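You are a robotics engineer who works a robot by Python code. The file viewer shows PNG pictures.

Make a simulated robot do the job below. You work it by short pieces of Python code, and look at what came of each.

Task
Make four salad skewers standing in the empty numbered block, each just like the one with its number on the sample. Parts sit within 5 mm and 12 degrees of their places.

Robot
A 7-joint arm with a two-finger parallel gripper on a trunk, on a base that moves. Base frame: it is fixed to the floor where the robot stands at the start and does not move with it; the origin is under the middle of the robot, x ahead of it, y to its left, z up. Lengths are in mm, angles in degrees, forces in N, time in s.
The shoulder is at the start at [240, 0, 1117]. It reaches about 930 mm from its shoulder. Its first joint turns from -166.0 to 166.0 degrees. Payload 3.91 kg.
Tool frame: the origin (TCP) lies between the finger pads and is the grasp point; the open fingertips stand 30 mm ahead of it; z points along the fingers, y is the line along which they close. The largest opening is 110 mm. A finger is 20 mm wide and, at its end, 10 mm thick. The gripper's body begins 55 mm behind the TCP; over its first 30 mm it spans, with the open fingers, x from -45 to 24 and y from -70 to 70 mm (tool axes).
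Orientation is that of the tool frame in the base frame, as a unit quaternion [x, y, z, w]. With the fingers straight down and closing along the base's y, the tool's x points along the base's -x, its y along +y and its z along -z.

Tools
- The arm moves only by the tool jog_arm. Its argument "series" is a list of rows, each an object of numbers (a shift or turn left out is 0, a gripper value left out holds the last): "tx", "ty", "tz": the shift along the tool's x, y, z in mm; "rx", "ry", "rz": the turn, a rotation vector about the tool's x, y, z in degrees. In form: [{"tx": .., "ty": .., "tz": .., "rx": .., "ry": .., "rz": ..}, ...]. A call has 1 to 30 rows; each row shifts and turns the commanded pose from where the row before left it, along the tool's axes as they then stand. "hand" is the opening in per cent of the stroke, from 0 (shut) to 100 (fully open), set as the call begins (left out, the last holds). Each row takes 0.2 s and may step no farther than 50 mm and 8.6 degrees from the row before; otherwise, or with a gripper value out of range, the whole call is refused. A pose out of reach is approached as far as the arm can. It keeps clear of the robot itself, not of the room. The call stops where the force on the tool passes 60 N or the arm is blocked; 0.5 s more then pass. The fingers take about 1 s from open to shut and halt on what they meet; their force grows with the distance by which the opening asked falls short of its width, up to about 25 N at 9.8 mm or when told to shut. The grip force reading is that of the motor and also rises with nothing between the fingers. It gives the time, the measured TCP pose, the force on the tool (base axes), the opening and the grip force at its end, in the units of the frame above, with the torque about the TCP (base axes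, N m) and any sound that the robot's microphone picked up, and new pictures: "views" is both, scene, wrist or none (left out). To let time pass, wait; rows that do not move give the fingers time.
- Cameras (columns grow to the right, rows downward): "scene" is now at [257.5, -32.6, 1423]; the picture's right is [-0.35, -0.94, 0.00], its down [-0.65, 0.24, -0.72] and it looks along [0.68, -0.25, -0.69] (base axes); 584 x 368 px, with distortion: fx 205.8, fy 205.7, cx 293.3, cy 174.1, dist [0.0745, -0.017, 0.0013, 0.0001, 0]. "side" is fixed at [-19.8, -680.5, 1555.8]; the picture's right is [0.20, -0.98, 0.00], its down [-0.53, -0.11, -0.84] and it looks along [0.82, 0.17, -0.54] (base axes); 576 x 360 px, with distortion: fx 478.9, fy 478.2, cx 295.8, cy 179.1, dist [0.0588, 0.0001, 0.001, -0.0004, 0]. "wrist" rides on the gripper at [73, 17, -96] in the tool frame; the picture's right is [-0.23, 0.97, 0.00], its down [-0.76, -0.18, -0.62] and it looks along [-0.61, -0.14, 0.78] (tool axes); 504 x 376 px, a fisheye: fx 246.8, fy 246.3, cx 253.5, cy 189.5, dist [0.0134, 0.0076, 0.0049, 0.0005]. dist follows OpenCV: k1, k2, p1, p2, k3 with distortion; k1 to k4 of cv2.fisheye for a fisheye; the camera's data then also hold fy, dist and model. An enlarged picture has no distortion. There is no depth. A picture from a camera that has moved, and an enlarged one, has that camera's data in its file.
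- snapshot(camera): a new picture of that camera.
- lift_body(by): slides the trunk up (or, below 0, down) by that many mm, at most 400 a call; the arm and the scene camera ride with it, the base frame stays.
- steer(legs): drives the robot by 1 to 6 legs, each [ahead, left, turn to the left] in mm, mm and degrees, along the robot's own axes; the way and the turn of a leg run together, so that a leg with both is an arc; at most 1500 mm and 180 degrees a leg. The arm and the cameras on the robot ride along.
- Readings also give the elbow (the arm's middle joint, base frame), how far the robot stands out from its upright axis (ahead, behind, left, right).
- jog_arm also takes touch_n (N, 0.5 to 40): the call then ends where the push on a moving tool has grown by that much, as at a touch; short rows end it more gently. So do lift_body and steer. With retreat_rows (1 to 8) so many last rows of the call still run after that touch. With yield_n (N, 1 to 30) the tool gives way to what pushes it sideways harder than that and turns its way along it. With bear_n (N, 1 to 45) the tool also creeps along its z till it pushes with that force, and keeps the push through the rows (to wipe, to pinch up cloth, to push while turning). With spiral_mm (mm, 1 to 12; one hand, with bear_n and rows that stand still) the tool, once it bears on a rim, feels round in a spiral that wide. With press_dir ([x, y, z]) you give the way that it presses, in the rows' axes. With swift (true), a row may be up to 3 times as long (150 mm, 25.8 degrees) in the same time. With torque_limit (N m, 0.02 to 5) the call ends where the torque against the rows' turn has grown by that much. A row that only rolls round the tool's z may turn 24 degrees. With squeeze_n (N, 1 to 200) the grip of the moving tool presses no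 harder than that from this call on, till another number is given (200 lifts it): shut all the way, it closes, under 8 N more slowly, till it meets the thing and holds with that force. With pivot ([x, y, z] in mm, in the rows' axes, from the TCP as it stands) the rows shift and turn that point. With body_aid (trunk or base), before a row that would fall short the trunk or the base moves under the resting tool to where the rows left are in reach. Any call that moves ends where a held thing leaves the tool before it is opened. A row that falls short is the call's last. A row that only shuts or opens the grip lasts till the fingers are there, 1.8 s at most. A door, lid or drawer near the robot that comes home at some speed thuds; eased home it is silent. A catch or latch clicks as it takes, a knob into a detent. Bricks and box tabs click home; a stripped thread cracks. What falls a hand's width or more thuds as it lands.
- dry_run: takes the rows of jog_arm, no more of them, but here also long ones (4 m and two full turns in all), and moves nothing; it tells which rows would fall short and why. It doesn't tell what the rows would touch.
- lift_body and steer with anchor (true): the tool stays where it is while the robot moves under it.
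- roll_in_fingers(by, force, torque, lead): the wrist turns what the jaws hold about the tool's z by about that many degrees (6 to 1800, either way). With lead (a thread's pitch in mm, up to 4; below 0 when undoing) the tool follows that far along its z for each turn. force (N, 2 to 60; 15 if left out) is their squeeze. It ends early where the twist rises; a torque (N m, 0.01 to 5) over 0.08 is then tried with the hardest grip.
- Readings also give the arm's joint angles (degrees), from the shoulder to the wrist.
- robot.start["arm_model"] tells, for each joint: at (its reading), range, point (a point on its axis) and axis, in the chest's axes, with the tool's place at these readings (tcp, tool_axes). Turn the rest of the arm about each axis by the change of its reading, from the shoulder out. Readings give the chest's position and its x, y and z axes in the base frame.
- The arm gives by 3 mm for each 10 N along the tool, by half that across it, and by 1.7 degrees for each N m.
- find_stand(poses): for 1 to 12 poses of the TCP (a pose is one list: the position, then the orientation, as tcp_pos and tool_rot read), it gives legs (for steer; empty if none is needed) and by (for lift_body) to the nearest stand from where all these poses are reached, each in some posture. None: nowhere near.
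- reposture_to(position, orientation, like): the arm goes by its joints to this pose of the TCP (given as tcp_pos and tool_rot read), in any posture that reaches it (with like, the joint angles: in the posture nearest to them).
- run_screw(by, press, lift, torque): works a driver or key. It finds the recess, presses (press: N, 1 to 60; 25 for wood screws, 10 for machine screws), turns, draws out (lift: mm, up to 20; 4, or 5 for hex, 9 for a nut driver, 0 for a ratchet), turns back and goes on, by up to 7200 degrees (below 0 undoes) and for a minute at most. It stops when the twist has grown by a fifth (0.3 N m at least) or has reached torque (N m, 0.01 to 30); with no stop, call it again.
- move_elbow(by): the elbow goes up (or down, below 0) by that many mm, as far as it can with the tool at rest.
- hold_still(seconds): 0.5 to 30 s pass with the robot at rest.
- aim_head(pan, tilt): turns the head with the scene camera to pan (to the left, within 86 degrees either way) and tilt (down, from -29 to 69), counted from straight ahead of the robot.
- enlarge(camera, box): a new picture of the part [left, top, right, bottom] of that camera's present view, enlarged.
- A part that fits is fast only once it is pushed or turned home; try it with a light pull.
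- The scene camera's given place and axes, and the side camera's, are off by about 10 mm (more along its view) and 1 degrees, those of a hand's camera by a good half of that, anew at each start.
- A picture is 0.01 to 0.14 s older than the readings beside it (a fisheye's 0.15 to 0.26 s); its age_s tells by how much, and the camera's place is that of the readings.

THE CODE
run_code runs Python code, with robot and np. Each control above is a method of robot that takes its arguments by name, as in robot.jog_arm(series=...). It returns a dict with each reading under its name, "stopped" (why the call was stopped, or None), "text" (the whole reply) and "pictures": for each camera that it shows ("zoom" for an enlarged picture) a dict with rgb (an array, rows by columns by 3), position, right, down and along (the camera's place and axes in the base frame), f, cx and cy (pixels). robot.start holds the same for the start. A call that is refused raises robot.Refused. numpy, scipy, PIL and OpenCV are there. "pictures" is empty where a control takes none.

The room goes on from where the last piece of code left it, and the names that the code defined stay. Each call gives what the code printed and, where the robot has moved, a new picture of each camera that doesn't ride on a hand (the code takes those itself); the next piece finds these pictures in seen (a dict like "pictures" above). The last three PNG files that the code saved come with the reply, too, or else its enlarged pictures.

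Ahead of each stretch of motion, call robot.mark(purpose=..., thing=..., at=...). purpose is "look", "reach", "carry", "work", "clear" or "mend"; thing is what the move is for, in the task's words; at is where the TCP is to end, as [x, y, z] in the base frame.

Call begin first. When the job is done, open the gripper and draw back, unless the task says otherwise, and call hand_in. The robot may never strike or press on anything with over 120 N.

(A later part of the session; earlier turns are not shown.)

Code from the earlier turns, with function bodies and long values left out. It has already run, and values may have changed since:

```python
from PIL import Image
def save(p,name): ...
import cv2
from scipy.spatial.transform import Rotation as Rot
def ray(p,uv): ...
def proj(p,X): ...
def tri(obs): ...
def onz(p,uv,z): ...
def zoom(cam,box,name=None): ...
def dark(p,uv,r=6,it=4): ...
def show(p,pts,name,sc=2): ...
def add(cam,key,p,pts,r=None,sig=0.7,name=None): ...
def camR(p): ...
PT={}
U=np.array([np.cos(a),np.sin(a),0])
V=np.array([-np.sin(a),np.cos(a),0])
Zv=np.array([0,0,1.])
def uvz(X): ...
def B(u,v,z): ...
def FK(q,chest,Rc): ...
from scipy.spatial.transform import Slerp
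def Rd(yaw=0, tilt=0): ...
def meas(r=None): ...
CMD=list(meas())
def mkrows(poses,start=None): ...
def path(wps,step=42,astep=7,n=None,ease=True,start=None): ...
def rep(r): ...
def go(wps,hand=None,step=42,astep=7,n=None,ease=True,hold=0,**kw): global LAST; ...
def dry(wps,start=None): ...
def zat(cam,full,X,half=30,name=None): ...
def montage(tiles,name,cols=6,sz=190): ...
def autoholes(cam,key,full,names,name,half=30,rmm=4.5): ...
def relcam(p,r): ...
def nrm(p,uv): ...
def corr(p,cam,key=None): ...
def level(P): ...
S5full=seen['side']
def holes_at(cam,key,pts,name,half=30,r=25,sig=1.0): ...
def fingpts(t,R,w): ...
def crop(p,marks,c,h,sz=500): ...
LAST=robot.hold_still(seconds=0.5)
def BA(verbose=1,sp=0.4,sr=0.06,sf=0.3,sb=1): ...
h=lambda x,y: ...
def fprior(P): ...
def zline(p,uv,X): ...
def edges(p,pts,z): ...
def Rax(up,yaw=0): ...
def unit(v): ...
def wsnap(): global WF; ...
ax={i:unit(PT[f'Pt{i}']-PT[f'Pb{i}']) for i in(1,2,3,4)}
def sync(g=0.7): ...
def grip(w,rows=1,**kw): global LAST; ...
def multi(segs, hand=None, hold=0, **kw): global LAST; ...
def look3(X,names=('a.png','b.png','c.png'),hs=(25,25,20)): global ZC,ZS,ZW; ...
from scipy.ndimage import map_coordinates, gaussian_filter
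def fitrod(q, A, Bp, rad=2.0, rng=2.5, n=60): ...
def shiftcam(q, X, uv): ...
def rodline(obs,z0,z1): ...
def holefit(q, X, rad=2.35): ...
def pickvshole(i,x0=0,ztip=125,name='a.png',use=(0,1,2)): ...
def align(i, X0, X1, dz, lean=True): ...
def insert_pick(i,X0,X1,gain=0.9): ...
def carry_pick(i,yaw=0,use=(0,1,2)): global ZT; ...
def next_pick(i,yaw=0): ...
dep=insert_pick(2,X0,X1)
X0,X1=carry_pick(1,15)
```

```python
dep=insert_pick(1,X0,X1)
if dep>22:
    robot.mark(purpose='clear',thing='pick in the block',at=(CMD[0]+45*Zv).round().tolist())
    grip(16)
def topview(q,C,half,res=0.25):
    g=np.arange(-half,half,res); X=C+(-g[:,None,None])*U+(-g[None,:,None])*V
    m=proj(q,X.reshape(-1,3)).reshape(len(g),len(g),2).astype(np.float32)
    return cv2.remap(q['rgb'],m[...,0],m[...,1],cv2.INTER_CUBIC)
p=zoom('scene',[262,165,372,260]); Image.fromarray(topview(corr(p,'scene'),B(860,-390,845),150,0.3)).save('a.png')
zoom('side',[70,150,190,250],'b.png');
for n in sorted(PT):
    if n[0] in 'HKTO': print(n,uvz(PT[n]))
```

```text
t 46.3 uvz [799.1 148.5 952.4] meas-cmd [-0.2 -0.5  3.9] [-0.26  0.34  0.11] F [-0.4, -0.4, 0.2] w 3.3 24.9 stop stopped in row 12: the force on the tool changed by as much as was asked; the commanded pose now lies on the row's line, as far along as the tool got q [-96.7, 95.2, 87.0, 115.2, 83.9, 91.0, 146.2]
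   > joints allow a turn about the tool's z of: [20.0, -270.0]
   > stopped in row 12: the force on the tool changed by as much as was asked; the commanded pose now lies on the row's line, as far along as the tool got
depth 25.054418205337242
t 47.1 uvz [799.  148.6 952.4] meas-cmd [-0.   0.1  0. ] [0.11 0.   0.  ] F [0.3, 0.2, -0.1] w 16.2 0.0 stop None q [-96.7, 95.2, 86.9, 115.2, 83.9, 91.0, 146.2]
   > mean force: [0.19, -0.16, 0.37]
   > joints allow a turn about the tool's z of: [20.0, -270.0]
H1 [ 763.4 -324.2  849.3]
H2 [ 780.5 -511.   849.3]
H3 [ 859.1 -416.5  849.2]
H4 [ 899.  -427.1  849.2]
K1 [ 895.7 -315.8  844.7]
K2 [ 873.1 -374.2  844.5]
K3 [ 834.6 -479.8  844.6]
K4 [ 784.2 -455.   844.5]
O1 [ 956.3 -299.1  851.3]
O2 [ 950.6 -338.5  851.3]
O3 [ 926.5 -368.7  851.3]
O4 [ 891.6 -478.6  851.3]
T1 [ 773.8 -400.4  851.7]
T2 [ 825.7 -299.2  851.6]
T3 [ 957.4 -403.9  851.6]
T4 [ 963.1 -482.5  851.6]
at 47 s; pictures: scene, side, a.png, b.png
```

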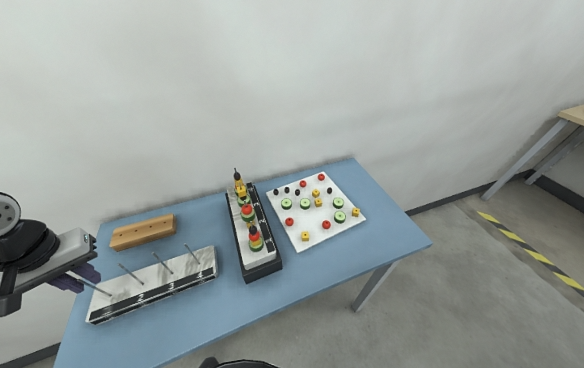

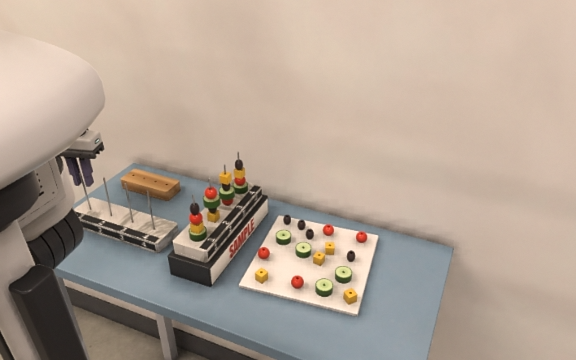

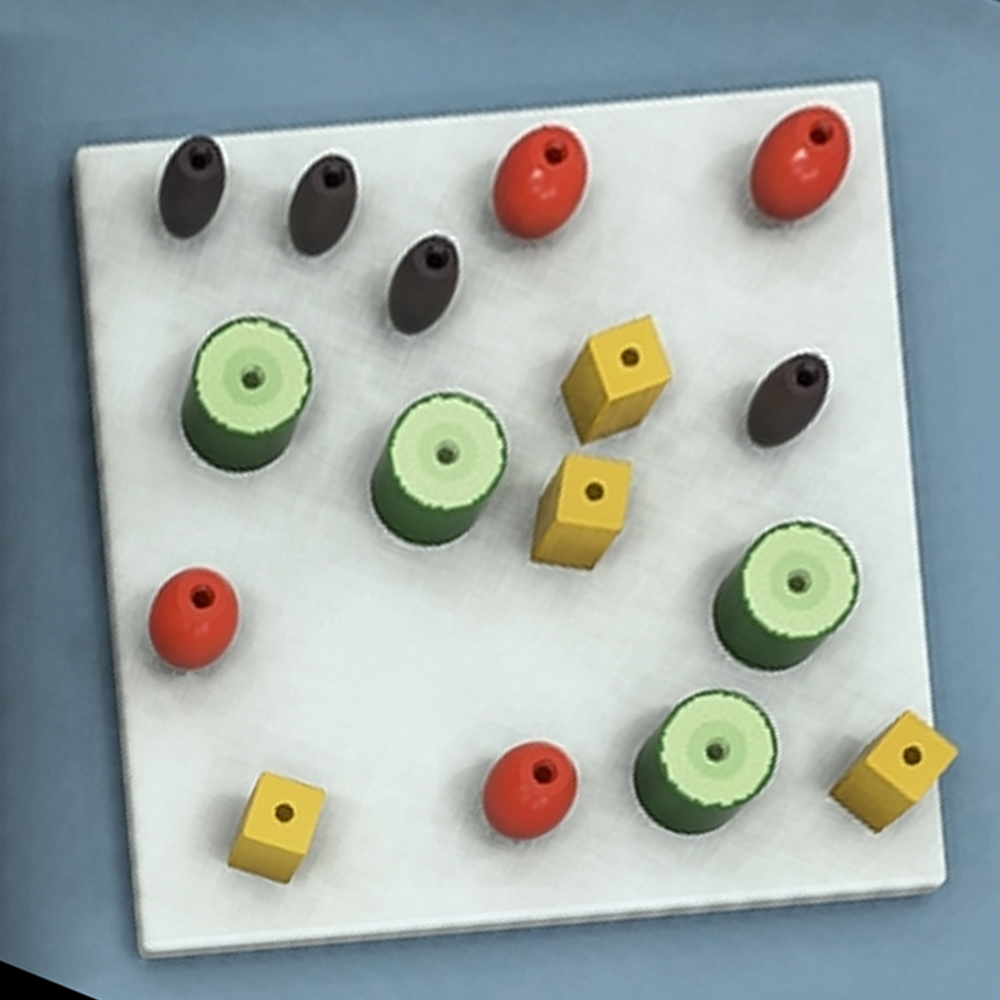

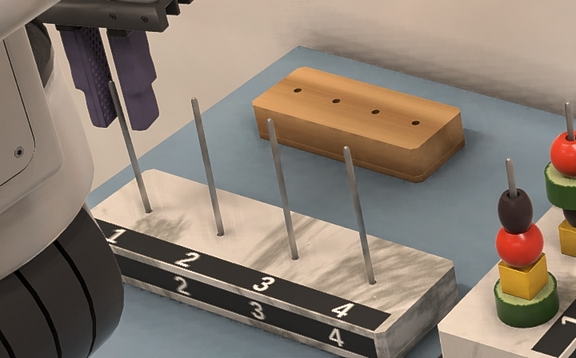

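```python
TRAY=829.2
HT=dict(H=20.,K=15.3,T=23.,O=23.); WD=dict(H=20.,K=35.,T=26.,O=18.)
HY=dict(H1=-17.,H2=-39.2,H3=-8.7,H4=19.5)
def outline(n):
    c=uvz(PT[n])[:2]
    if n[0]=='H':
        a=np.radians(HY[n]); M=np.array([[np.cos(a),-np.sin(a)],[np.sin(a),np.cos(a)]]); s=np.linspace(-10,10,11)
        return c+np.array([[x,y] for x in s for y in s if max(abs(x),abs(y))==10])@M.T
    th=np.linspace(0,2*np.pi,48); return c+WD[n[0]]/2*np.stack([np.cos(th),np.sin(th)],1)
def clear(n,yaw,left,extra=10):
    c=uvz(PT[n])[:2]; a=np.radians(yaw); M=np.array([[np.cos(a),-np.sin(a)],[np.sin(a),np.cos(a)]]); best=99
    for m in left:
        if m==n: continue
        P=(outline(m)-c)@M; th=12
        dx=np.maximum(abs(P[:,0])-10.5,0); dy=np.maximum(abs(abs(P[:,1])-(WD[n[0]]+extra)/2-th/2)-th/2,0)
        best=min(best,np.hypot(dx,dy).min())
    return round(best,1)
LEFT=[a+b for a in'HKTO' for b in'1234']
for n in LEFT: print(n,[(y,float(clear(n,y,LEFT))) for y in ([HY[n]] if n[0]=='H' else range(-45,46,15))])
def armpts(r=None):
    r=r or LAST
    return FK(r['joint angles'],np.array(r['chest position']),np.array(r['chest axes']).T)[2]
print([uvz(p) for p in armpts()],LAST['elbow'],LAST['trunk travel left (down, up)'])
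def ik(q,p,R,chest,Rc):
    q=np.array(q,float)
    for _ in range(8):
        t,Q,_=FK(q,chest,Rc); e=np.concatenate([p-t,300*Rot.from_matrix(R@Q.T).as_rotvec()]); J=[]
        for i in range(7):
            d=q.copy(); d[i]+=.01; t2,Q2,_=FK(d,chest,Rc); J.append(np.concatenate([t2-t,300*Rot.from_matrix(Q2@Q.T).as_rotvec()])/.01)
        q+=np.linalg.pinv(np.array(J).T)@e
    return q
ch=np.array(LAST['chest position']); Rch=np.array(LAST['chest axes']).T
for n in['K1','H1','O1','T4']:
    q=LAST['joint angles']; st=list(CMD)
    for p,R in path([(B(800,100,1060),Rd()),(PT[n]*[1,1,0]+1060*Zv,Rd()),(PT[n]*[1,1,0]+862*Zv,Rd())])[0]: q=ik(q,p,R,ch,Rch)
    print(n,q.round(0),[uvz(p).round(0) for p in FK(q,ch,Rch)[2][3:6]])
```

```text
H1 [(-17.0, 31.4)]
H2 [(-39.2, 11.5)]
H3 [(-8.7, 0.0)]
H4 [(19.5, 10.0)]
K1 [(-45, 9.7), (-30, 9.9), (-15, 10.3), (0, 9.3), (15, 13.4), (30, 17.7), (45, 14.8)]
K2 [(-45, 0.4), (-30, 0.0), (-15, 0.0), (0, 0.0), (15, 0.8), (30, 8.7), (45, 12.9)]
K3 [(-45, 14.9), (-30, 14.6), (-15, 21.0), (0, 20.6), (15, 14.4), (30, 6.6), (45, 2.7)]
K4 [(-45, 15.5), (-30, 7.4), (-15, 7.3), (0, 7.1), (15, 7.1), (30, 6.6), (45, 2.9)]
T1 [(-45, 18.0), (-30, 11.0), (-15, 6.8), (0, 7.1), (15, 7.9), (30, 6.3), (45, 8.7)]
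T2 [(-45, 21.7), (-30, 25.8), (-15, 32.9), (0, 39.3), (15, 35.5), (30, 28.6), (45, 24.0)]
T3 [(-45, 21.2), (-30, 23.2), (-15, 19.5), (0, 12.1), (15, 6.8), (30, 6.9), (45, 7.7)]
T4 [(-45, 37.4), (-30, 35.8), (-15, 34.0), (0, 35.6), (15, 34.6), (30, 34.4), (45, 35.0)]
O1 [(-45, 5.6), (-30, 2.8), (-15, 4.5), (0, 4.4), (15, 2.8), (30, 6.1), (45, 12.4)]
O2 [(-45, 3.4), (-30, 2.8), (-15, 1.7), (0, 4.4), (15, 2.8), (30, 6.1), (45, 12.4)]
O3 [(-45, 3.4), (-30, 3.2), (-15, 1.7), (0, 5.2), (15, 6.0), (30, 6.9), (45, 7.8)]
O4 [(-45, 15.2), (-30, 11.3), (-15, 11.8), (0, 12.7), (15, 11.1), (30, 12.1), (45, 16.0)]
[array([ 456.2, -129.8, 1215.9]), array([ 456.2, -129.8, 1115.9]), array([ 443.4,  -23.1, 1125.7]), array([ 448.6,  230.1, 1150.5]), array([ 568.9,  226.7, 1155.3]), array([ 801. ,  148.9, 1157.9]), array([ 800.5,  149. , 1087.9])] [485.1, 143.1, 1154.3] [-632.0, 51.0]
K1 [-29. 100. 105. 108.  85.  73. 103.] [array([ 784.,   12., 1171.]), array([ 843.,  -88., 1140.]), array([ 896., -316., 1067.])]
H1 [-27. 110. 109. 130.  86.  63.  82.] [array([ 774.,   -2., 1231.]), array([ 794., -109., 1180.]), array([ 763., -324., 1067.])]
O1 [-28.  97. 104.  97.  84.  76. 113.] [array([ 788.,   10., 1152.]), array([ 864.,  -80., 1127.]), array([ 956., -299., 1067.])]
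T4 [ -0.  96. 105.  73.  80.  77. 109.] [array([ 816., -161., 1142.]), array([ 885., -257., 1122.]), array([ 963., -483., 1067.])]
at 47 s; pictures: none, as the robot has not moved
```

```python
VS=-184.; ZX=1068.
def U_(X): return np.array([X@U,X@V,X[2]])
def arc(A,Bq,Ra,Rb,n=200):
    # smooth way from A (going up) over the sample to Bq (going down)
    a,b=U_(A),U_(Bq); out=[]
    za=max(a[2],1000 if a[1]>VS else 940); zb=max(b[2],1000 if b[1]>VS else 940)
    ra=min(ZX-za,abs(a[1]-VS)-45); 
    pts=[a]
    Ls=np.linalg.norm((b-a)[:2])
    if za>a[2]: pts+=[np.array([a[0],a[1],z]) for z in np.linspace(a[2],za,20)[1:]]
    sa=(abs(a[1]-VS)-42)/abs(b[1]-a[1]); sb=(abs(b[1]-VS)-42)/abs(b[1]-a[1])
    for th in np.linspace(0,np.pi/2,40)[1:]: s=sa*(1-np.cos(th)); pts.append(np.array([*(a+(b-a)*s)[:2],za+(ZX-za)*np.sin(th)]))
    for th in np.linspace(np.pi/2,0,40): s=1-sb*(1-np.cos(th)); pts.append(np.array([*(a+(b-a)*s)[:2],zb+(ZX-zb)*np.sin(th)]))
    if zb>b[2]: pts+=[np.array([b[0],b[1],z]) for z in np.linspace(zb,b[2],20)[1:]]
    pts=np.array(pts); s=np.concatenate([[0],np.cumsum(np.linalg.norm(np.diff(pts,axis=0),axis=1))])
    return pts,s
def arcmove(E,Re,hand=None,hold=2,first=(10,24),last=(22,10,4),step=47,**kw):
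    global LAST
    pts,s=arc(CMD[0],E,CMD[1],Re); L=s[-1]; mid=L-sum(first)-sum(last); n=int(np.ceil(mid/step))
    ss=np.cumsum(list(first)+[mid/n]*n+list(last)); P=np.stack([np.interp(ss,s,pts[:,k]) for k in range(3)],1)
    sl=Slerp([0,1],Rot.from_matrix([CMD[1],Re])); a=U_(CMD[0]); b=U_(E)
    s0=max(1000-a[2],30) if a[1]>VS else 40; fr=np.clip((ss-s0)/(L-s0-45),0,1); fr=fr*fr*(3-2*fr)
    poses=[(B(*p),sl(f).as_matrix()) for p,f in zip(P,fr)]; rows=mkrows(poses)+[{}]*hold
    if hand is not None: kw['hand']=float(hand/110*100)
    r=robot.jog_arm(series=rows,**kw); LAST=r; CMD[:]=poses[-1]; rep(r)
    if r['stopped']: CMD[:]=meas(r)
    return r
NAME=dict(H='cheese cube',K='cucumber slice',T='cherry tomato',O='olive')
GZ=dict(H=4.,K=3.5,T=5.,O=5.)   # fingertips over the tray
BIAS=np.zeros(3)
def topof(n): return np.array([PT[n][0],PT[n][1],TRAY+HT[n[0]]])
def reach(n,yaw,extra=10):
    global CUR,YAW
    CUR=n;YAW=yaw
    robot.mark(purpose='reach',thing=NAME[n[0]],at=(topof(n)*[1,1,0]+Zv*(TRAY+GZ[n[0]]+30)).round().tolist())
    arcmove(topof(n)*[1,1,0]+BIAS+893*Zv,Rd(yaw),hand=WD[n[0]]+extra)
    print('arm',[uvz(p).round(0) for p in armpts()[3:6]])
reach('K1',10)
q=corr(zat('wrist',wsnap(),topof('K1'),45),'wrist'); show(q,{'K':proj(q,topof('K1'))},'a.png'); save(WF,'w.png')
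```

```text
t 51.2 uvz [ 894.1 -315.9  894.3] meas-cmd [-1.5 -0.1  1.3] [-0.   -0.34  0.28] F [0.3, -0.2, 0.3] w 45.2 0.1 stop None q [-30.3, 99.2, 99.3, 109.0, 84.5, 78.2, 92.8]
   > mean force: [-0.3, -0.1, -0.05]
   > joints allow a turn about the tool's z of: [80.0, -270.0]
arm [array([ 781.,   20., 1168.]), array([ 840.,  -82., 1148.]), array([ 893., -316., 1098.])]
at 51 s; pictures: scene, side, a.png, w.png
```

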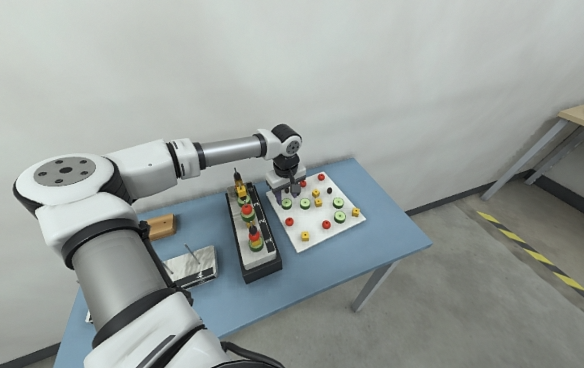

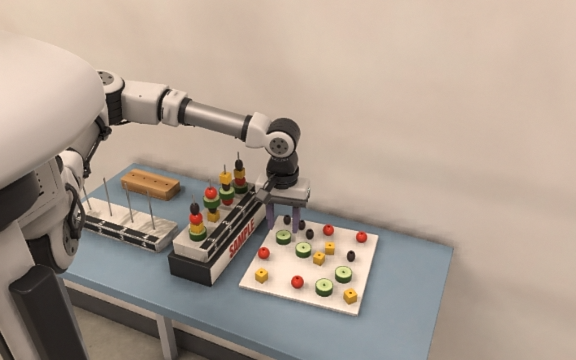

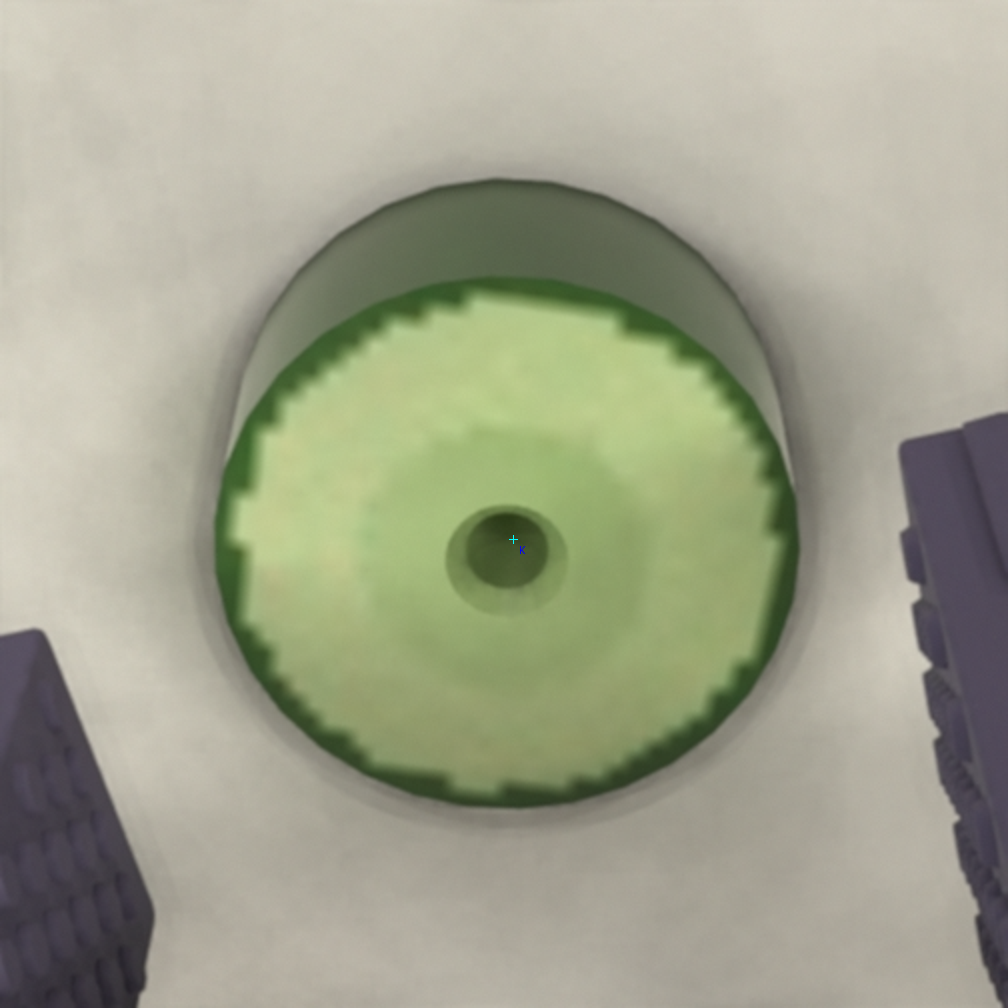

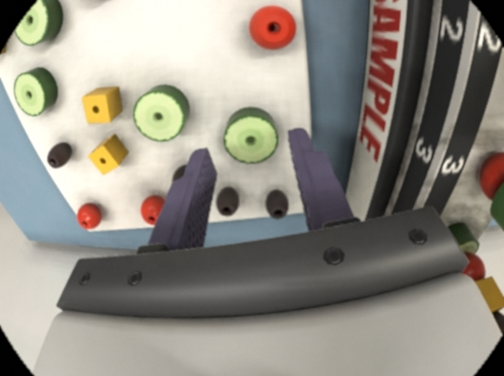

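```python
def circfit(q,X,rads,rng=2.5,dr=0.15,res=0.1,up=None,sq=None):
    # circle (or square of turn sq) on the level plane through X
    rmax=max(rads)*(1.42 if sq is not None else 1)+rng+1; g=np.arange(-rmax,rmax+res/2,res); P=X+g[:,None,None]*U+g[None,:,None]*V
    m=proj(q,P.reshape(-1,3)).reshape(len(g),len(g),2).astype(np.float32)
    im=cv2.remap(q['rgb'].astype(np.float32),m[...,0],m[...,1],cv2.INTER_CUBIC,borderMode=cv2.BORDER_REPLICATE); im=np.log(np.maximum(im,0)+12)
    gu=gaussian_filter(im,(dr/res,dr/res,0),order=(1,0,0)); gv=gaussian_filter(im,(dr/res,dr/res,0),order=(0,1,0))
    th=np.linspace(0,2*np.pi,72,endpoint=False)+0.04; k=int(round(rng/res)); best=(-1,)
    if sq is None: dirs=np.stack([np.cos(th),np.sin(th)],1); pos=dirs
    else:
        dirs=[];pos=[]
        for s4 in range(4):
            a=np.radians(sq+90*s4); nn=np.array([np.cos(a),np.sin(a)]); tt=np.array([-nn[1],nn[0]])
            for s in np.linspace(-.85,.85,18): dirs.append(nn); pos.append(nn+s*tt)
    G=[np.sqrt(np.linalg.norm(gu*d[0]+gv*d[1],axis=-1)) for d in dirs]
    for r in rads:
        sc=0
        for Gd,d in zip(G,pos):
            i,j=[int(round((r*x-g[0])/res)) for x in d]; sc=sc+Gd[i-k:i+k+1,j-k:j+k+1]
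        if sc.max()>best[0]: i,j=np.unravel_index(sc.argmax(),sc.shape); best=(sc.max(),r,(i-k)*res,(j-k)*res)
    return X+best[2]*U+best[3]*V,round(float(best[1]),2),round(float(best[0]/len(G)),3)
def ring(q,X,r,n=24): return [proj(q,X+r*(np.cos(a)*U+np.sin(a)*V)) for a in np.linspace(0,2*np.pi,n,endpoint=False)]
def dots(q,pts,c,hpx,sz=500):
    s=sz/(2*hpx); M=np.array([[s,0,sz/2-s*c[0]],[0,s,sz/2-s*c[1]]])
    im=cv2.warpAffine(q['rgb'],M,(sz,sz),flags=cv2.INTER_CUBIC)
    for p in pts: x,y=M@np.array([p[0],p[1],1]); cv2.circle(im,(int(round(x*16)),int(round(y*16))),18,(0,255,255),-1,cv2.LINE_AA,4)
    return im
def pxs(q,X): return q['f']/((X-q['position'])@q['along'])
X=topof('K1'); c1,r1,s1=circfit(q,X,np.arange(3.2,4.3,.1)); c2,r2,s2=circfit(q,X,np.arange(16.5,18.6,.1))
print(uvz(c1),r1,s1,uvz(c2),r2,s2)
ims=[dots(q,ring(q,c1,r1)+ring(q,c2,r2),proj(q,c1),24*pxs(q,c1))]
TIPZ=956.3
def picktips(ids=(1,2,3,4),cams=('side',),z0=30):
    out={}
    for i in ids:
        Hh=PT[f'B{i}']; out[i]=[]
        for cam in cams:
            q=corr(zat(cam,S5full if cam=='side' else robot.snapshot(camera='scene')['pictures']['scene'],Hh+Zv*75,28),cam)
            A,Bp,sc,c=fitrod(q,Hh+Zv*z0,Hh+Zv*100,rng=4); out[i].append((q,A,Bp)); print(i,cam,np.round(c,2),round(sc,1))
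    return out
o=picktips()
for i in o:
    qq,A,Bp=o[i][0]; T=A+(Bp-A)*75/70; ims.append(dots(qq,[proj(qq,T)],proj(qq,T),10*pxs(qq,T),250))
Image.fromarray(np.hstack([ims[0],np.vstack(ims[1:3]),np.vstack(ims[3:5])])).save('a.png')
```

```text
[ 896.8 -316.9  844.5] 3.2 0.289 [ 897.1 -316.3  844.5] 17.9 0.472
1 side [1.45 3.75] 4.4
2 side [-1.7 -4. ] 6.1
3 side [-1.15 -2.95] 5.3
4 side [0.15 0.1 ] 5.4
at 51 s; pictures: a.png
```

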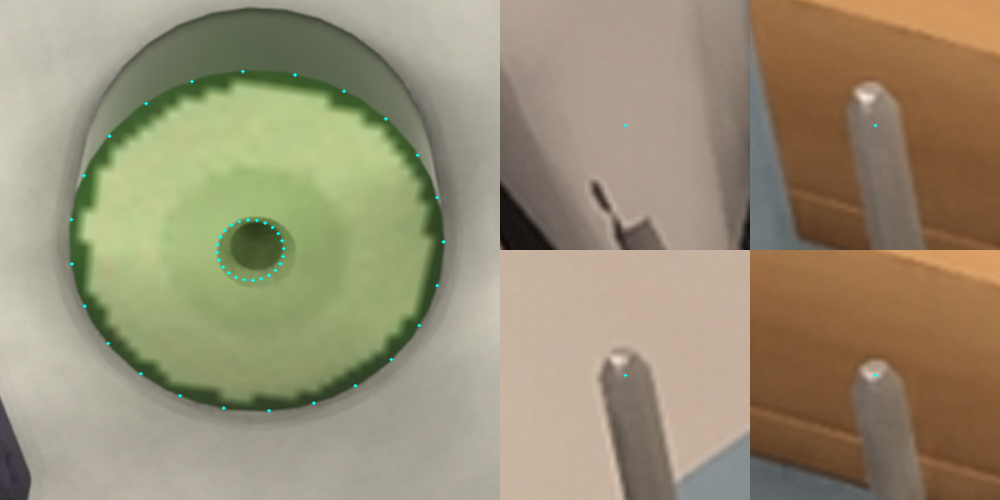

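```python
WD['K']=36.
def rel(d,Rn=None): return (CMD[0]+d,CMD[1] if Rn is None else Rn)
def take(c,Rn=None,sq=8):
    global GT,ZTOP
    t,R=meas(); k=CUR[0]; d=np.array([c[0],c[1],TRAY+GZ[k]+30])-t
    multi([([rel(d*[1,1,.4],Rn)],dict(n=2,ease=False)),([rel(d,Rn)],dict(n=3))])
    grip(0,squeeze_n=sq)
    t,R=meas(); GT=R.T@(np.array([c[0],c[1],TRAY+HT[k]])-t); ZTOP=GT[2]; print('top in tool',GT); LEFT.remove(CUR)
HOV=dict(K=46.,H=27.,T=26.,O=20.)
TIP={i:PT[f'B{i}']+105*Zv for i in(1,2,3,4)}; STACK={i:0. for i in(1,2,3,4)}
def carry(i,yaw):
    global SK
    SK=i;k=CUR[0]; Rt=Rd(yaw)
    robot.mark(purpose='carry',thing=NAME[k],at=(PT[f'B{i}']+Zv*max(53,STACK[i]+HT[k]+ZTOP)).round().tolist())
    arcmove(TIP[i]+Zv*(HOV[k]+HT[k]+ZTOP)-Rt@[GT[0],0,0],Rt)
take(c2)
carry(1,10)
save(wsnap(),'w.png'); t,R=meas()
q=corr(zoom('wrist',[195,75,305,185]),'wrist'); show(q,{'top':proj(q,t+R@GT),'tip':proj(q,TIP[1]),'B':proj(q,PT['B1'])},'a.png')
```

```text
t 52.5 uvz [ 897.4 -315.4  863.9] meas-cmd [-1.2  0.8  2.5] [-0.   -0.34  0.28] F [0.2, -1.2, 0.8] w 45.2 0.2 stop None q [-29.5, 96.9, 102.4, 107.9, 87.6, 76.1, 92.9]
   > joints allow a turn about the tool's z of: [70.0, -270.0]
t 53.9 uvz [ 897.5 -315.5  863.8] meas-cmd [-1.1  0.7  2.4] [-0.   -0.34  0.28] F [0.0, 0.4, 0.1] w 34.5 7.3 stop None q [-29.5, 96.9, 102.4, 107.9, 87.6, 76.1, 92.9]
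   > mean force: [0.26, 0.04, 0.03]
   > joints allow a turn about the tool's z of: [70.0, -270.0]
top in tool [ 0.71 -0.69 19.3 ]
t 58.0 uvz [ 796.5  150.1 1036.8] meas-cmd [-1.7  1.2  0.1] [-0.   -0.34  0.28] F [-0.5, 0.5, -0.4] w 34.5 7.3 stop None q [-96.9, 99.2, 77.0, 112.9, 76.5, 97.8, 152.3]
   > mean force: [-0.17, 0.06, 0.11]
   > joints allow a turn about the tool's z of: [20.0, -120.0]
at 58 s; pictures: scene, side, w.png, a.png
```

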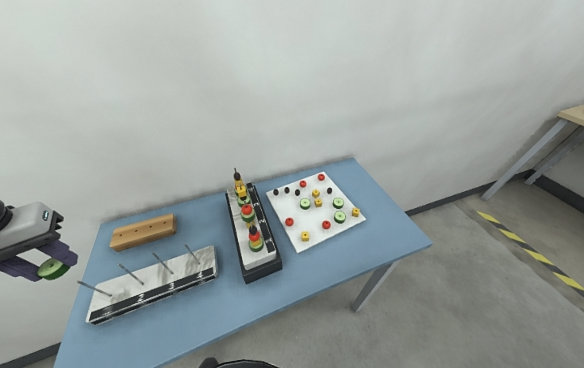

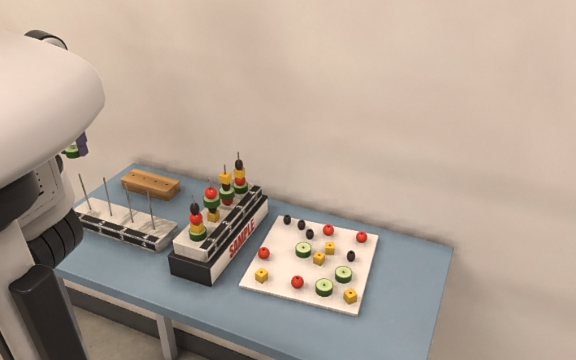

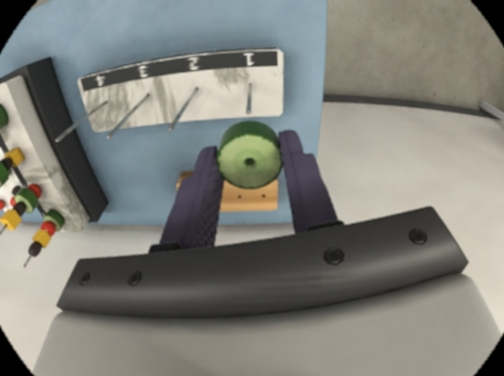

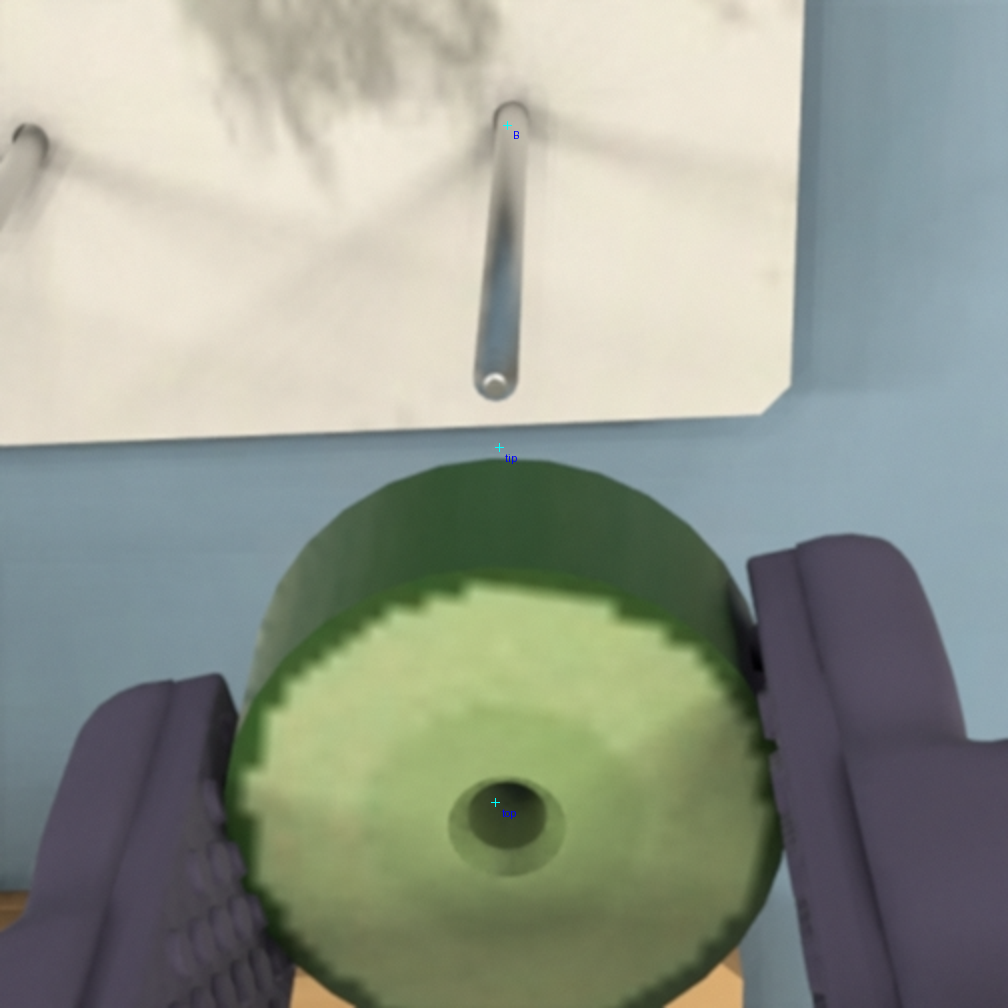

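```python
X=t+R@GT
qw=corr(zat('wrist',WF,X,40),'wrist')
for dz in(-2,0,2,4):
    c,r_,s=circfit(qw,X+dz*Zv,np.arange(17,18.8,.1),rng=3.5); print(dz,R.T@(c-t),r_,s)
CF=robot.snapshot(camera='scene')['pictures']['scene']
qc=corr(zoom('scene',[30,250,120,306]),'scene'); qs=corr(zoom('side',[55,135,155,215]),'side')
show(qc,{'top':proj(qc,X),'tip':proj(qc,TIP[1]),'B':proj(qc,PT['B1'])},'a.png')
show(qs,{'top':proj(qs,X),**{f't{i}':proj(qs,TIP[i]) for i in TIP},'B':proj(qs,PT['B1'])},'b.png')
print(uvz(onz(q,h(495,385),956.3)-TIP[1]))
```

```text
-2 [-2.4  -0.82 21.31] 18.4 0.397
0 [-1.95 -0.54 19.31] 17.5 0.4
2 [-0.7  -0.22 17.3 ] 17.2 0.405
4 [ 1.24  0.21 15.29] 17.5 0.398
[-5.7  0.1  0.2]
at 58 s; pictures: a.png, b.png
```

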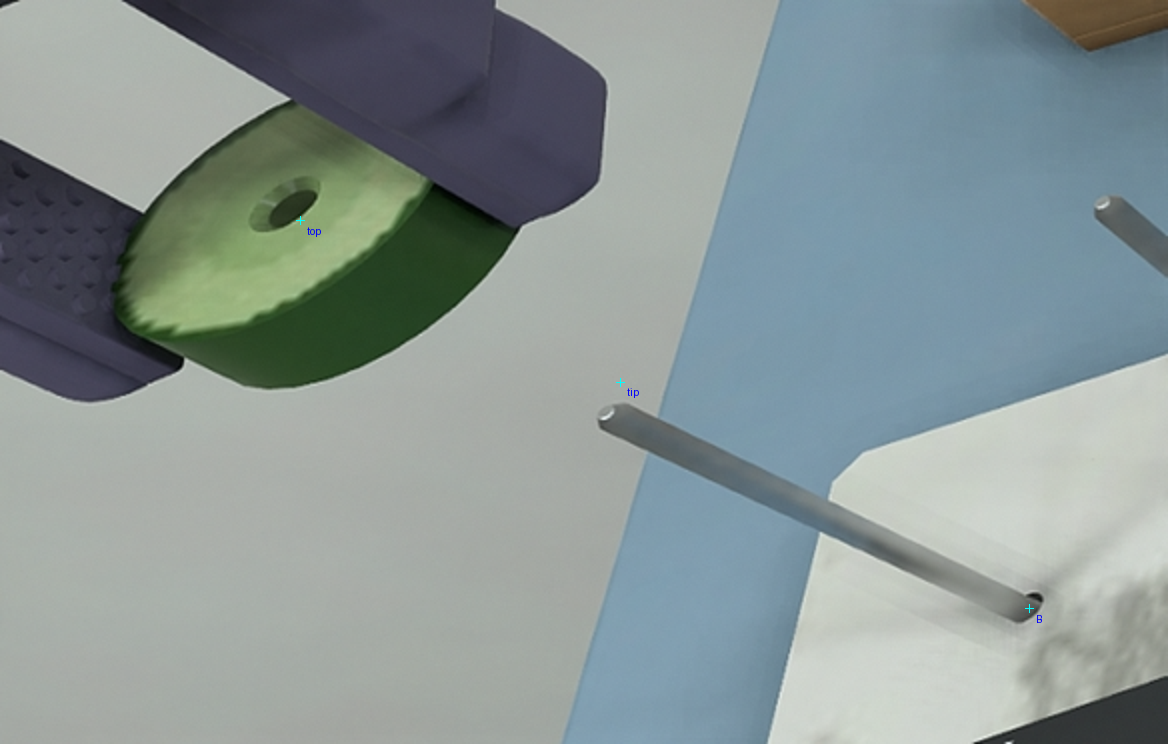

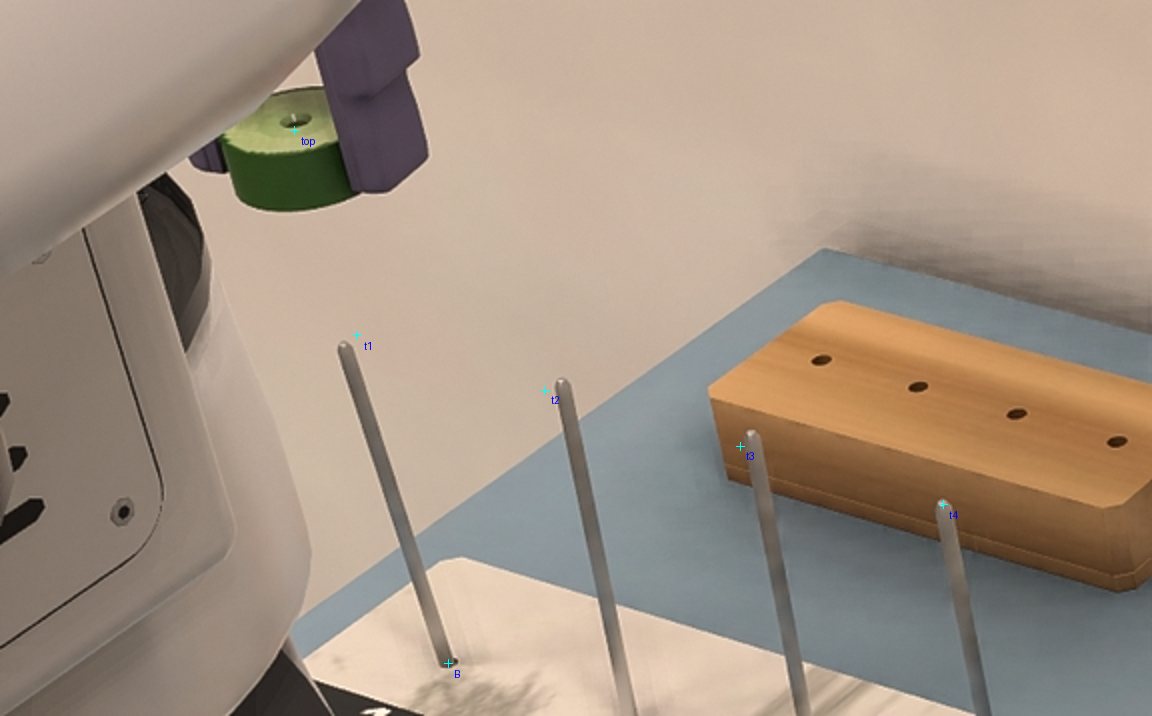

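```python
Tp,e=tri([(q,h(495,385)),(qc,h(606,413)),(qs,h(344,345))]); print('tip',uvz(Tp),e,uvz(Tp-PT['B1']))
Hp,e=tri([(q,h(507,826)),(qc,h(284,204)),(qs,h(295,121))]); print('hole',uvz(Hp),e,R.T@(Hp-t),'hole-tip',uvz(Hp-Tp))
def circle3(q,C,a,r,n=36):
    e1=unit(np.cross(V,a)); e2=np.cross(a,e1); th=np.linspace(0,2*np.pi,n,endpoint=False)
    return proj(q,C+r*(np.outer(np.cos(th),e1)+np.outer(np.sin(th),e2)))
ims=[]
for qq,uv in((qw,None),(qc,h(284,204)),(qs,h(295,121))):
    if uv is None: uv=proj(qq,q['position']+100*ray(q,h(507,826)))
    qq=shiftcam(qq,Hp,uv)
    ims.append(dots(qq,list(circle3(qq,Hp,Zv,18))+list(circle3(qq,Hp-15.3*Zv,Zv,18))+list(circle3(qq,Hp,Zv,3.75,12)),proj(qq,Hp-7*Zv),26*pxs(qq,Hp)))
Image.fromarray(np.hstack(ims)).save('a.png')
```

```text
tip [792.2 148.8 956.6] [0.5, 0.6, 0.4] [ -5.3   0.  105.5]
hole [ 797.3  149.9 1019.6] [0.6, 0.6, 0.2] [-0.6  -0.28 17.2 ] hole-tip [ 5.1  1.1 63. ]
at 58 s; pictures: a.png
```

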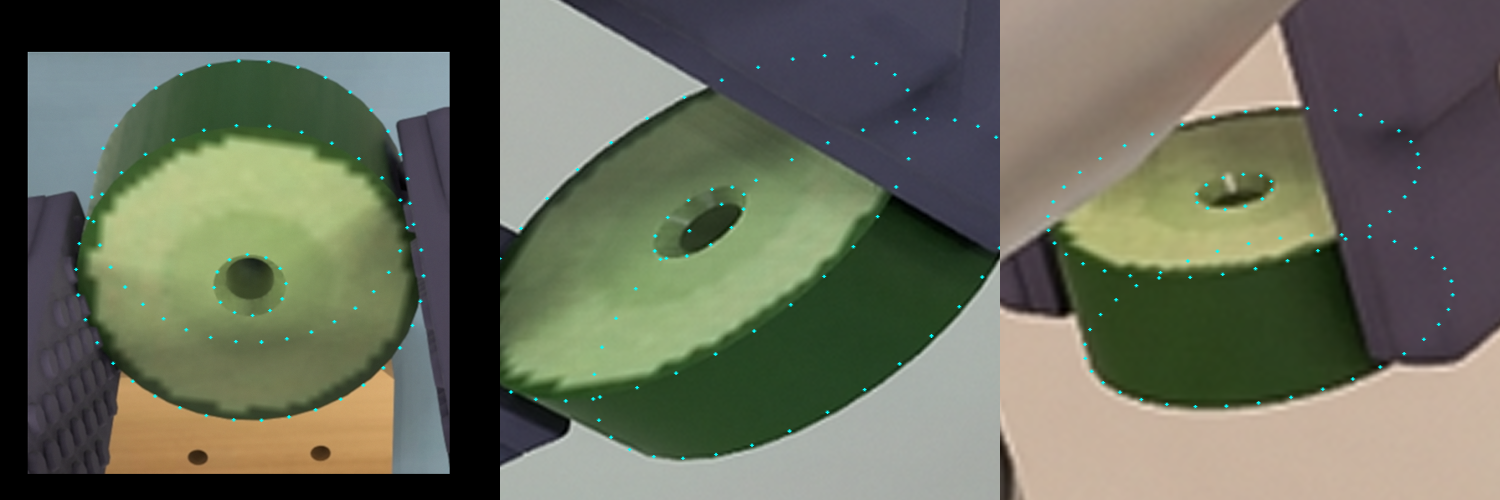

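```python
TRAY=830.5; HT['K']=16.; GT=R.T@(Hp-t); ZTOP=GT[2]; TIP[1]=Tp; TIPZ=956.5
RIM=dict(K=3.75,T=3.75,O=3.75,H=2.75)
def aim(use=(0,1,2),huse=(0,1,2),name='a.png',rng=6.5):
    # pick's axis and the held piece's hole, from the same pictures
    global AIMQ
    i=SK;k=CUR[0];Hh=PT[f'B{i}']; t,R=meas(); X=t+R@GT
    qs_=look3((X+Hh+Zv*(STACK[i]+35))/2,hs=(45,28,26)); AIMQ=qs_; rods=[];ims=[];hs=[]
    d=X[2]-HT[k]-TIPZ
    for j,q in enumerate(qs_):
        v=q['position']-X; tn=np.linalg.norm(v[:2])/v[2]
        ztop=min(101,105+d-(WD[k]/2*(1.15 if k=='H' else 1)+3)/tn+(HT[k]*.3 if k in'TO' else 0))
        z0=STACK[i]+6; ln=lambda z:Hh+(TIP[i]-Hh)*z/105
        pts=[]
        if j in use:
            A,Bp,sc,c=fitrod(q,ln(z0),ln(ztop),rng=rng); rods.append((q,A,Bp)); nn=unit(np.cross(Bp-A,A-q['position']))
            pts+=[proj(q,A+(Bp-A)*s+sg*2*nn) for s in np.linspace(0,1,5) for sg in(1,-1)]
        if j in huse:
            c_,r_,s_=circfit(q,X,[RIM[k]-.1,RIM[k]],rng=2.5); hs.append((j,q,c_)); pts+=ring(q,c_,r_,14)
        print(j,'rod',np.round(c,2) if j in use else '',round(sc,1) if j in use else '','hole',(R.T@(c_-t)).round(2) if j in huse else '',s_ if j in huse else '')
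        ims.append(dots(q,pts,proj(q,X*.62+ln(z0)*.38),(52-STACK[i]*.3)*pxs(q,X)*(0.62 if j==0 else 1),520))
    Image.fromarray(np.hstack(ims)).save(name)
    X0,X1,res=rodline(rods,Hh[2],TIPZ); print('rod foot',uvz(X0-Hh),'tip',uvz(X1-Hh),res)
    if len(hs)>1:
        Ha,_,res=rodline([(q,c_,c_+Zv*20) for j,q,c_ in hs],X[2],X[2]+20); H3,e=tri([(q,proj(q,c_)) for j,q,c_ in hs])
        print('hole by planes',uvz(Ha-Hh),res,'by rays',uvz(H3-Hh),e,'in tool',R.T@(H3-t))
    else: Ha=H3=hs[0][2]
    print('wrist only',uvz(hs[0][2]-Hh),'=> hole-tip',uvz(Ha-X1))
    return X1,np.array([Ha[0],Ha[1],H3[2]])
go([rel(Tp-Hp+Zv*(16+10))],n=4,hold=2)
Tp,Hp=aim()
```

```text
t 59.3 uvz [792.4 148.2 999.3] meas-cmd [-0.7  0.4 -0.4] [-0.   -0.34  0.28] F [-0.7, 0.0, 0.0] w 34.5 7.0 stop None q [-97.9, 96.5, 80.6, 115.5, 80.2, 95.3, 151.7]
   > mean force: [0.06, -0.04, -0.95]
   > joints allow a turn about the tool's z of: [20.0, -170.0]
0 rod [-0.4  -0.65] 4.6 hole [-0.75 -0.61 17.2 ] 0.295
1 rod [ 0.35 -0.2 ] 7.3 hole [-1.41  0.9  17.21] 0.334
2 rod [ 0.35 -0.2 ] 6.7 hole [-1.61  0.86 17.21] 0.361
rod foot [-0.8 -0.3  0. ] tip [ -5.6  -0.7 105.4] [-0.    0.   -0.01  0.    0.01 -0.01]
hole by planes [ -5.   -0.9 131. ] [ 0.    0.    0.02  0.02 -0.02 -0.02] by rays [ -4.8  -0.8 132.3] [0.1, 0.3, 0.4] in tool [-0.11 -0.3  15.9 ]
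wrist only [ -4.1  -1.  131. ] => hole-tip [ 0.6 -0.3 25.6]
at 59 s; pictures: scene, side, a.png
```

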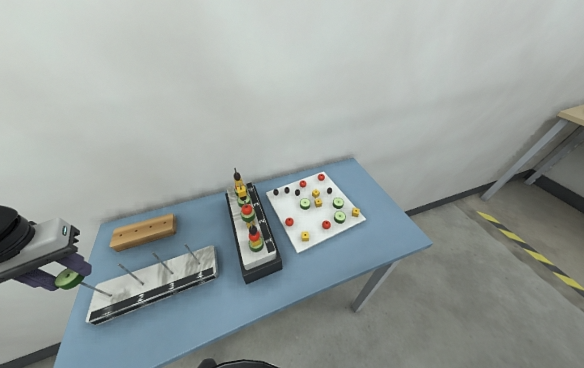

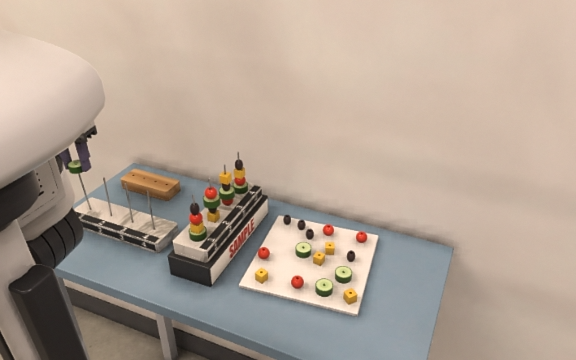

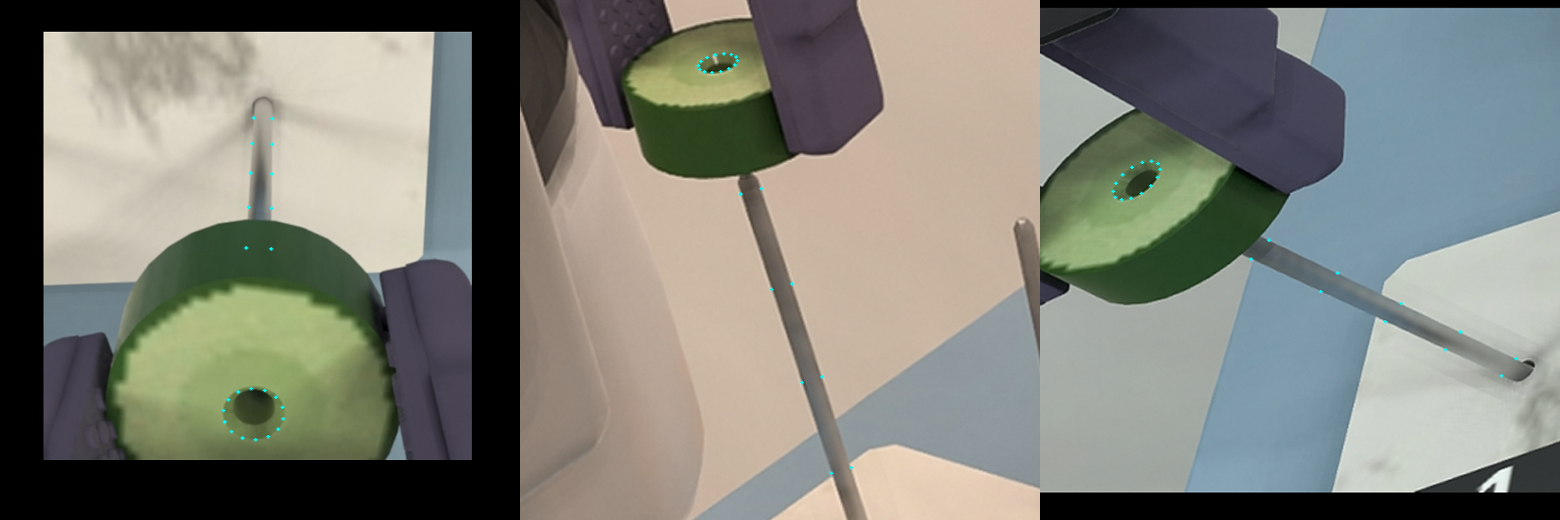

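```python
def thread(Tp,Hp,yaw2=None,tn=3):
    global ZTOP
    i=SK;k=CUR[0];Hh=PT[f'B{i}']; t,R=meas(); ZTOP=t[2]-Hp[2]
    gap=Hp[2]-HT[k]-TIPZ; d1=(Tp-Hp)*[1,1,0]; d2=(Hh-Hp)*[1,1,0]
    zend=max(TIPZ-55+5,Hh[2]+STACK[i]+HT[k]+ZTOP+1.0); D=t[2]-zend
    R2=CMD[1] if yaw2 is None else Rot.from_rotvec([0,0,np.radians(yaw2)]).as_matrix()@CMD[1]
    ctr=(Hp-t)*[1,1,0]; d2=d2+ctr-R2@CMD[1].T@ctr
    segs=[([rel(d1-Zv*max(gap-4,0.5))],dict(n=2,ease=False)),([rel(d1-Zv*(gap+8))],dict(n=3,ease=False))]
    zm=min(gap+30,D-6); segs.append(([rel(d2-Zv*zm,R2)],dict(n=max(2,int(np.ceil((zm-gap-8)/5))),ease=False)))
    segs.append(([rel(d2-Zv*D,R2)],dict(n=max(2,int(np.ceil((D-zm)/5))),ease=False)))
    r=multi(segs,touch_n=tn); t,R=meas(); above=t[2]-ZTOP-HT[k]-Hh[2]-STACK[i]; print('piece over its place by',round(above,1),'end off by',round(t[2]-zend,1))
    return t[2]-zend
def release():
    i=SK;k=CUR[0]
    robot.mark(purpose='clear',thing=NAME[k],at=(CMD[0]*[1,1,0]+1000*Zv).round().tolist())
    grip(WD[k]+9,squeeze_n=200); STACK[i]+=HT[k]
def blockpic(name='b.png'): zoom('side',[65,150,185,250],name)
e=thread(Tp,Hp)
if e<3: release()
blockpic(); save(wsnap(),'w.png')
```

```text
t 63.9 uvz [798.9 149.  906.6] meas-cmd [ 0.8  0.3 -0.3] [ 0.11 -0.23  0.16] F [-0.8, -0.1, 0.2] w 34.5 7.3 stop None q [-97.3, 90.4, 91.0, 116.4, 90.3, 88.6, 151.3]
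   > joints allow a turn about the tool's z of: [20.0, -320.0]
piece over its place by 23.6 end off by 0.1
t 64.7 uvz [798.8 149.  906.7] meas-cmd [ 0.7  0.3 -0.2] [-0.   -0.46  0.16] F [0.4, 0.1, 1.0] w 45.3 0.0 stop None q [-97.4, 90.4, 91.0, 116.4, 90.3, 88.6, 151.3]
   > mean force: [-0.01, 0.16, -0.42]
   > joints allow a turn about the tool's z of: [20.0, -320.0]
at 65 s; pictures: scene, side, b.png, w.png
```

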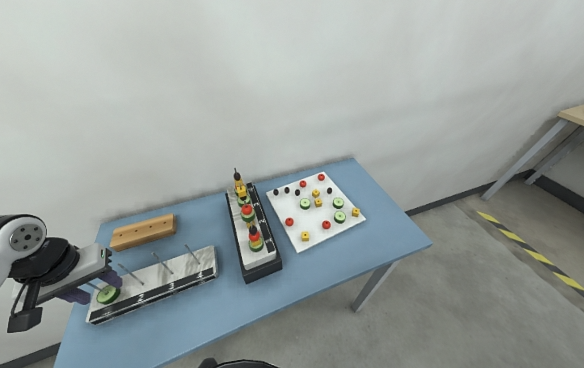

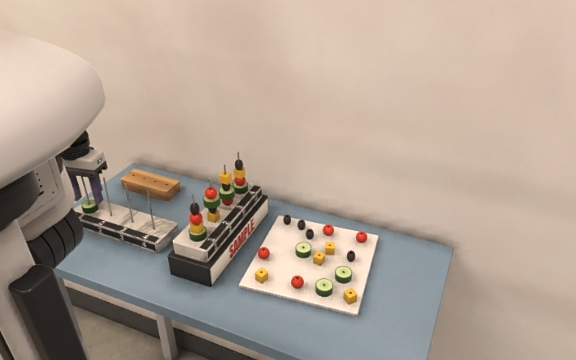

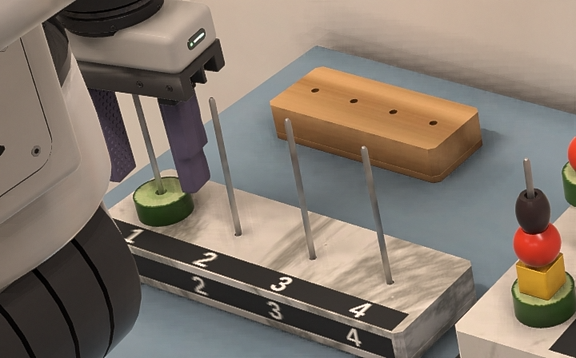

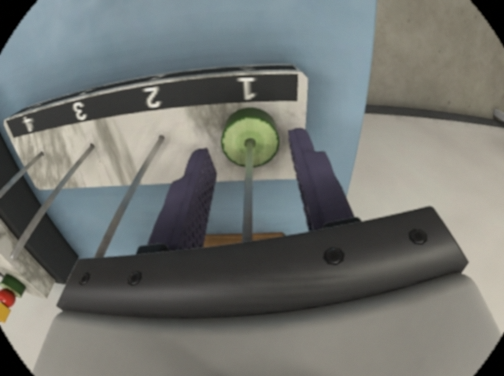

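```python
def findpiece(name='a.png'):
    n=CUR;k=n[0]; X=topof(n); q=corr(zat('wrist',wsnap(),X-8*Zv,42),'wrist'); t,R=meas(); yaw=None
    if k=='K': c,r_,s=circfit(q,X,[17.9,18],rng=3.5); pts=ring(q,c,r_)
    elif k=='H':
        c,r_,s=circfit(q,X,[2.7,2.8],rng=3.5)
        o=[(circfit(q,c,[9.8,9.9,10],rng=.5,sq=a),a) for a in HY[n]+np.arange(-3,3.1,1)]; (c2,r2,s2),yaw=max(o,key=lambda x:x[0][2]); print('square',uvz(c2-c),r2,yaw)
        a=np.radians(yaw); e1=np.cos(a)*U+np.sin(a)*V; e2=np.cross(Zv,e1); pts=ring(q,c,r_,12)+[proj(q,c2+r2*(x*e1+y*e2)) for x in(-1,0,1) for y in(-1,0,1)]
    else: c,r_,s=circfit(q,X,[3.65,3.75],rng=3.5); pts=ring(q,c,r_,14)
    print(n,'at',uvz(c),'vs map',uvz(c-X),'vs hand',uvz(c-t),r_,s)
    Image.fromarray(dots(q,pts,proj(q,X-8*Zv),26*pxs(q,X),600)).save(name)
    return c,yaw
reach('H1',-17)
c,yw=findpiece()
```

```text
t 69.0 uvz [ 762.8 -324.3  894.8] meas-cmd [-0.6 -0.1  1.8] [ 0.22 -0.06  0.03] F [0.5, -0.2, -0.6] w 30.3 0.1 stop None q [-32.0, 100.6, 98.0, 131.1, 87.2, 76.9, 99.1]
   > mean force: [0.2, 0.02, 0.2]
   > joints allow a turn about the tool's z of: [70.0, -270.0]
arm [array([ 775.,   29., 1178.]), array([ 795.,  -87., 1154.]), array([ 762., -324., 1099.])]
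square [-0.1 -0.   0. ] 10.0 -18.0
H1 at [ 765.4 -324.1  850.5] vs map [2.  0.1 0. ] vs hand [  2.6   0.2 -44.3] 2.7 0.447
at 69 s; pictures: scene, side, a.png
```

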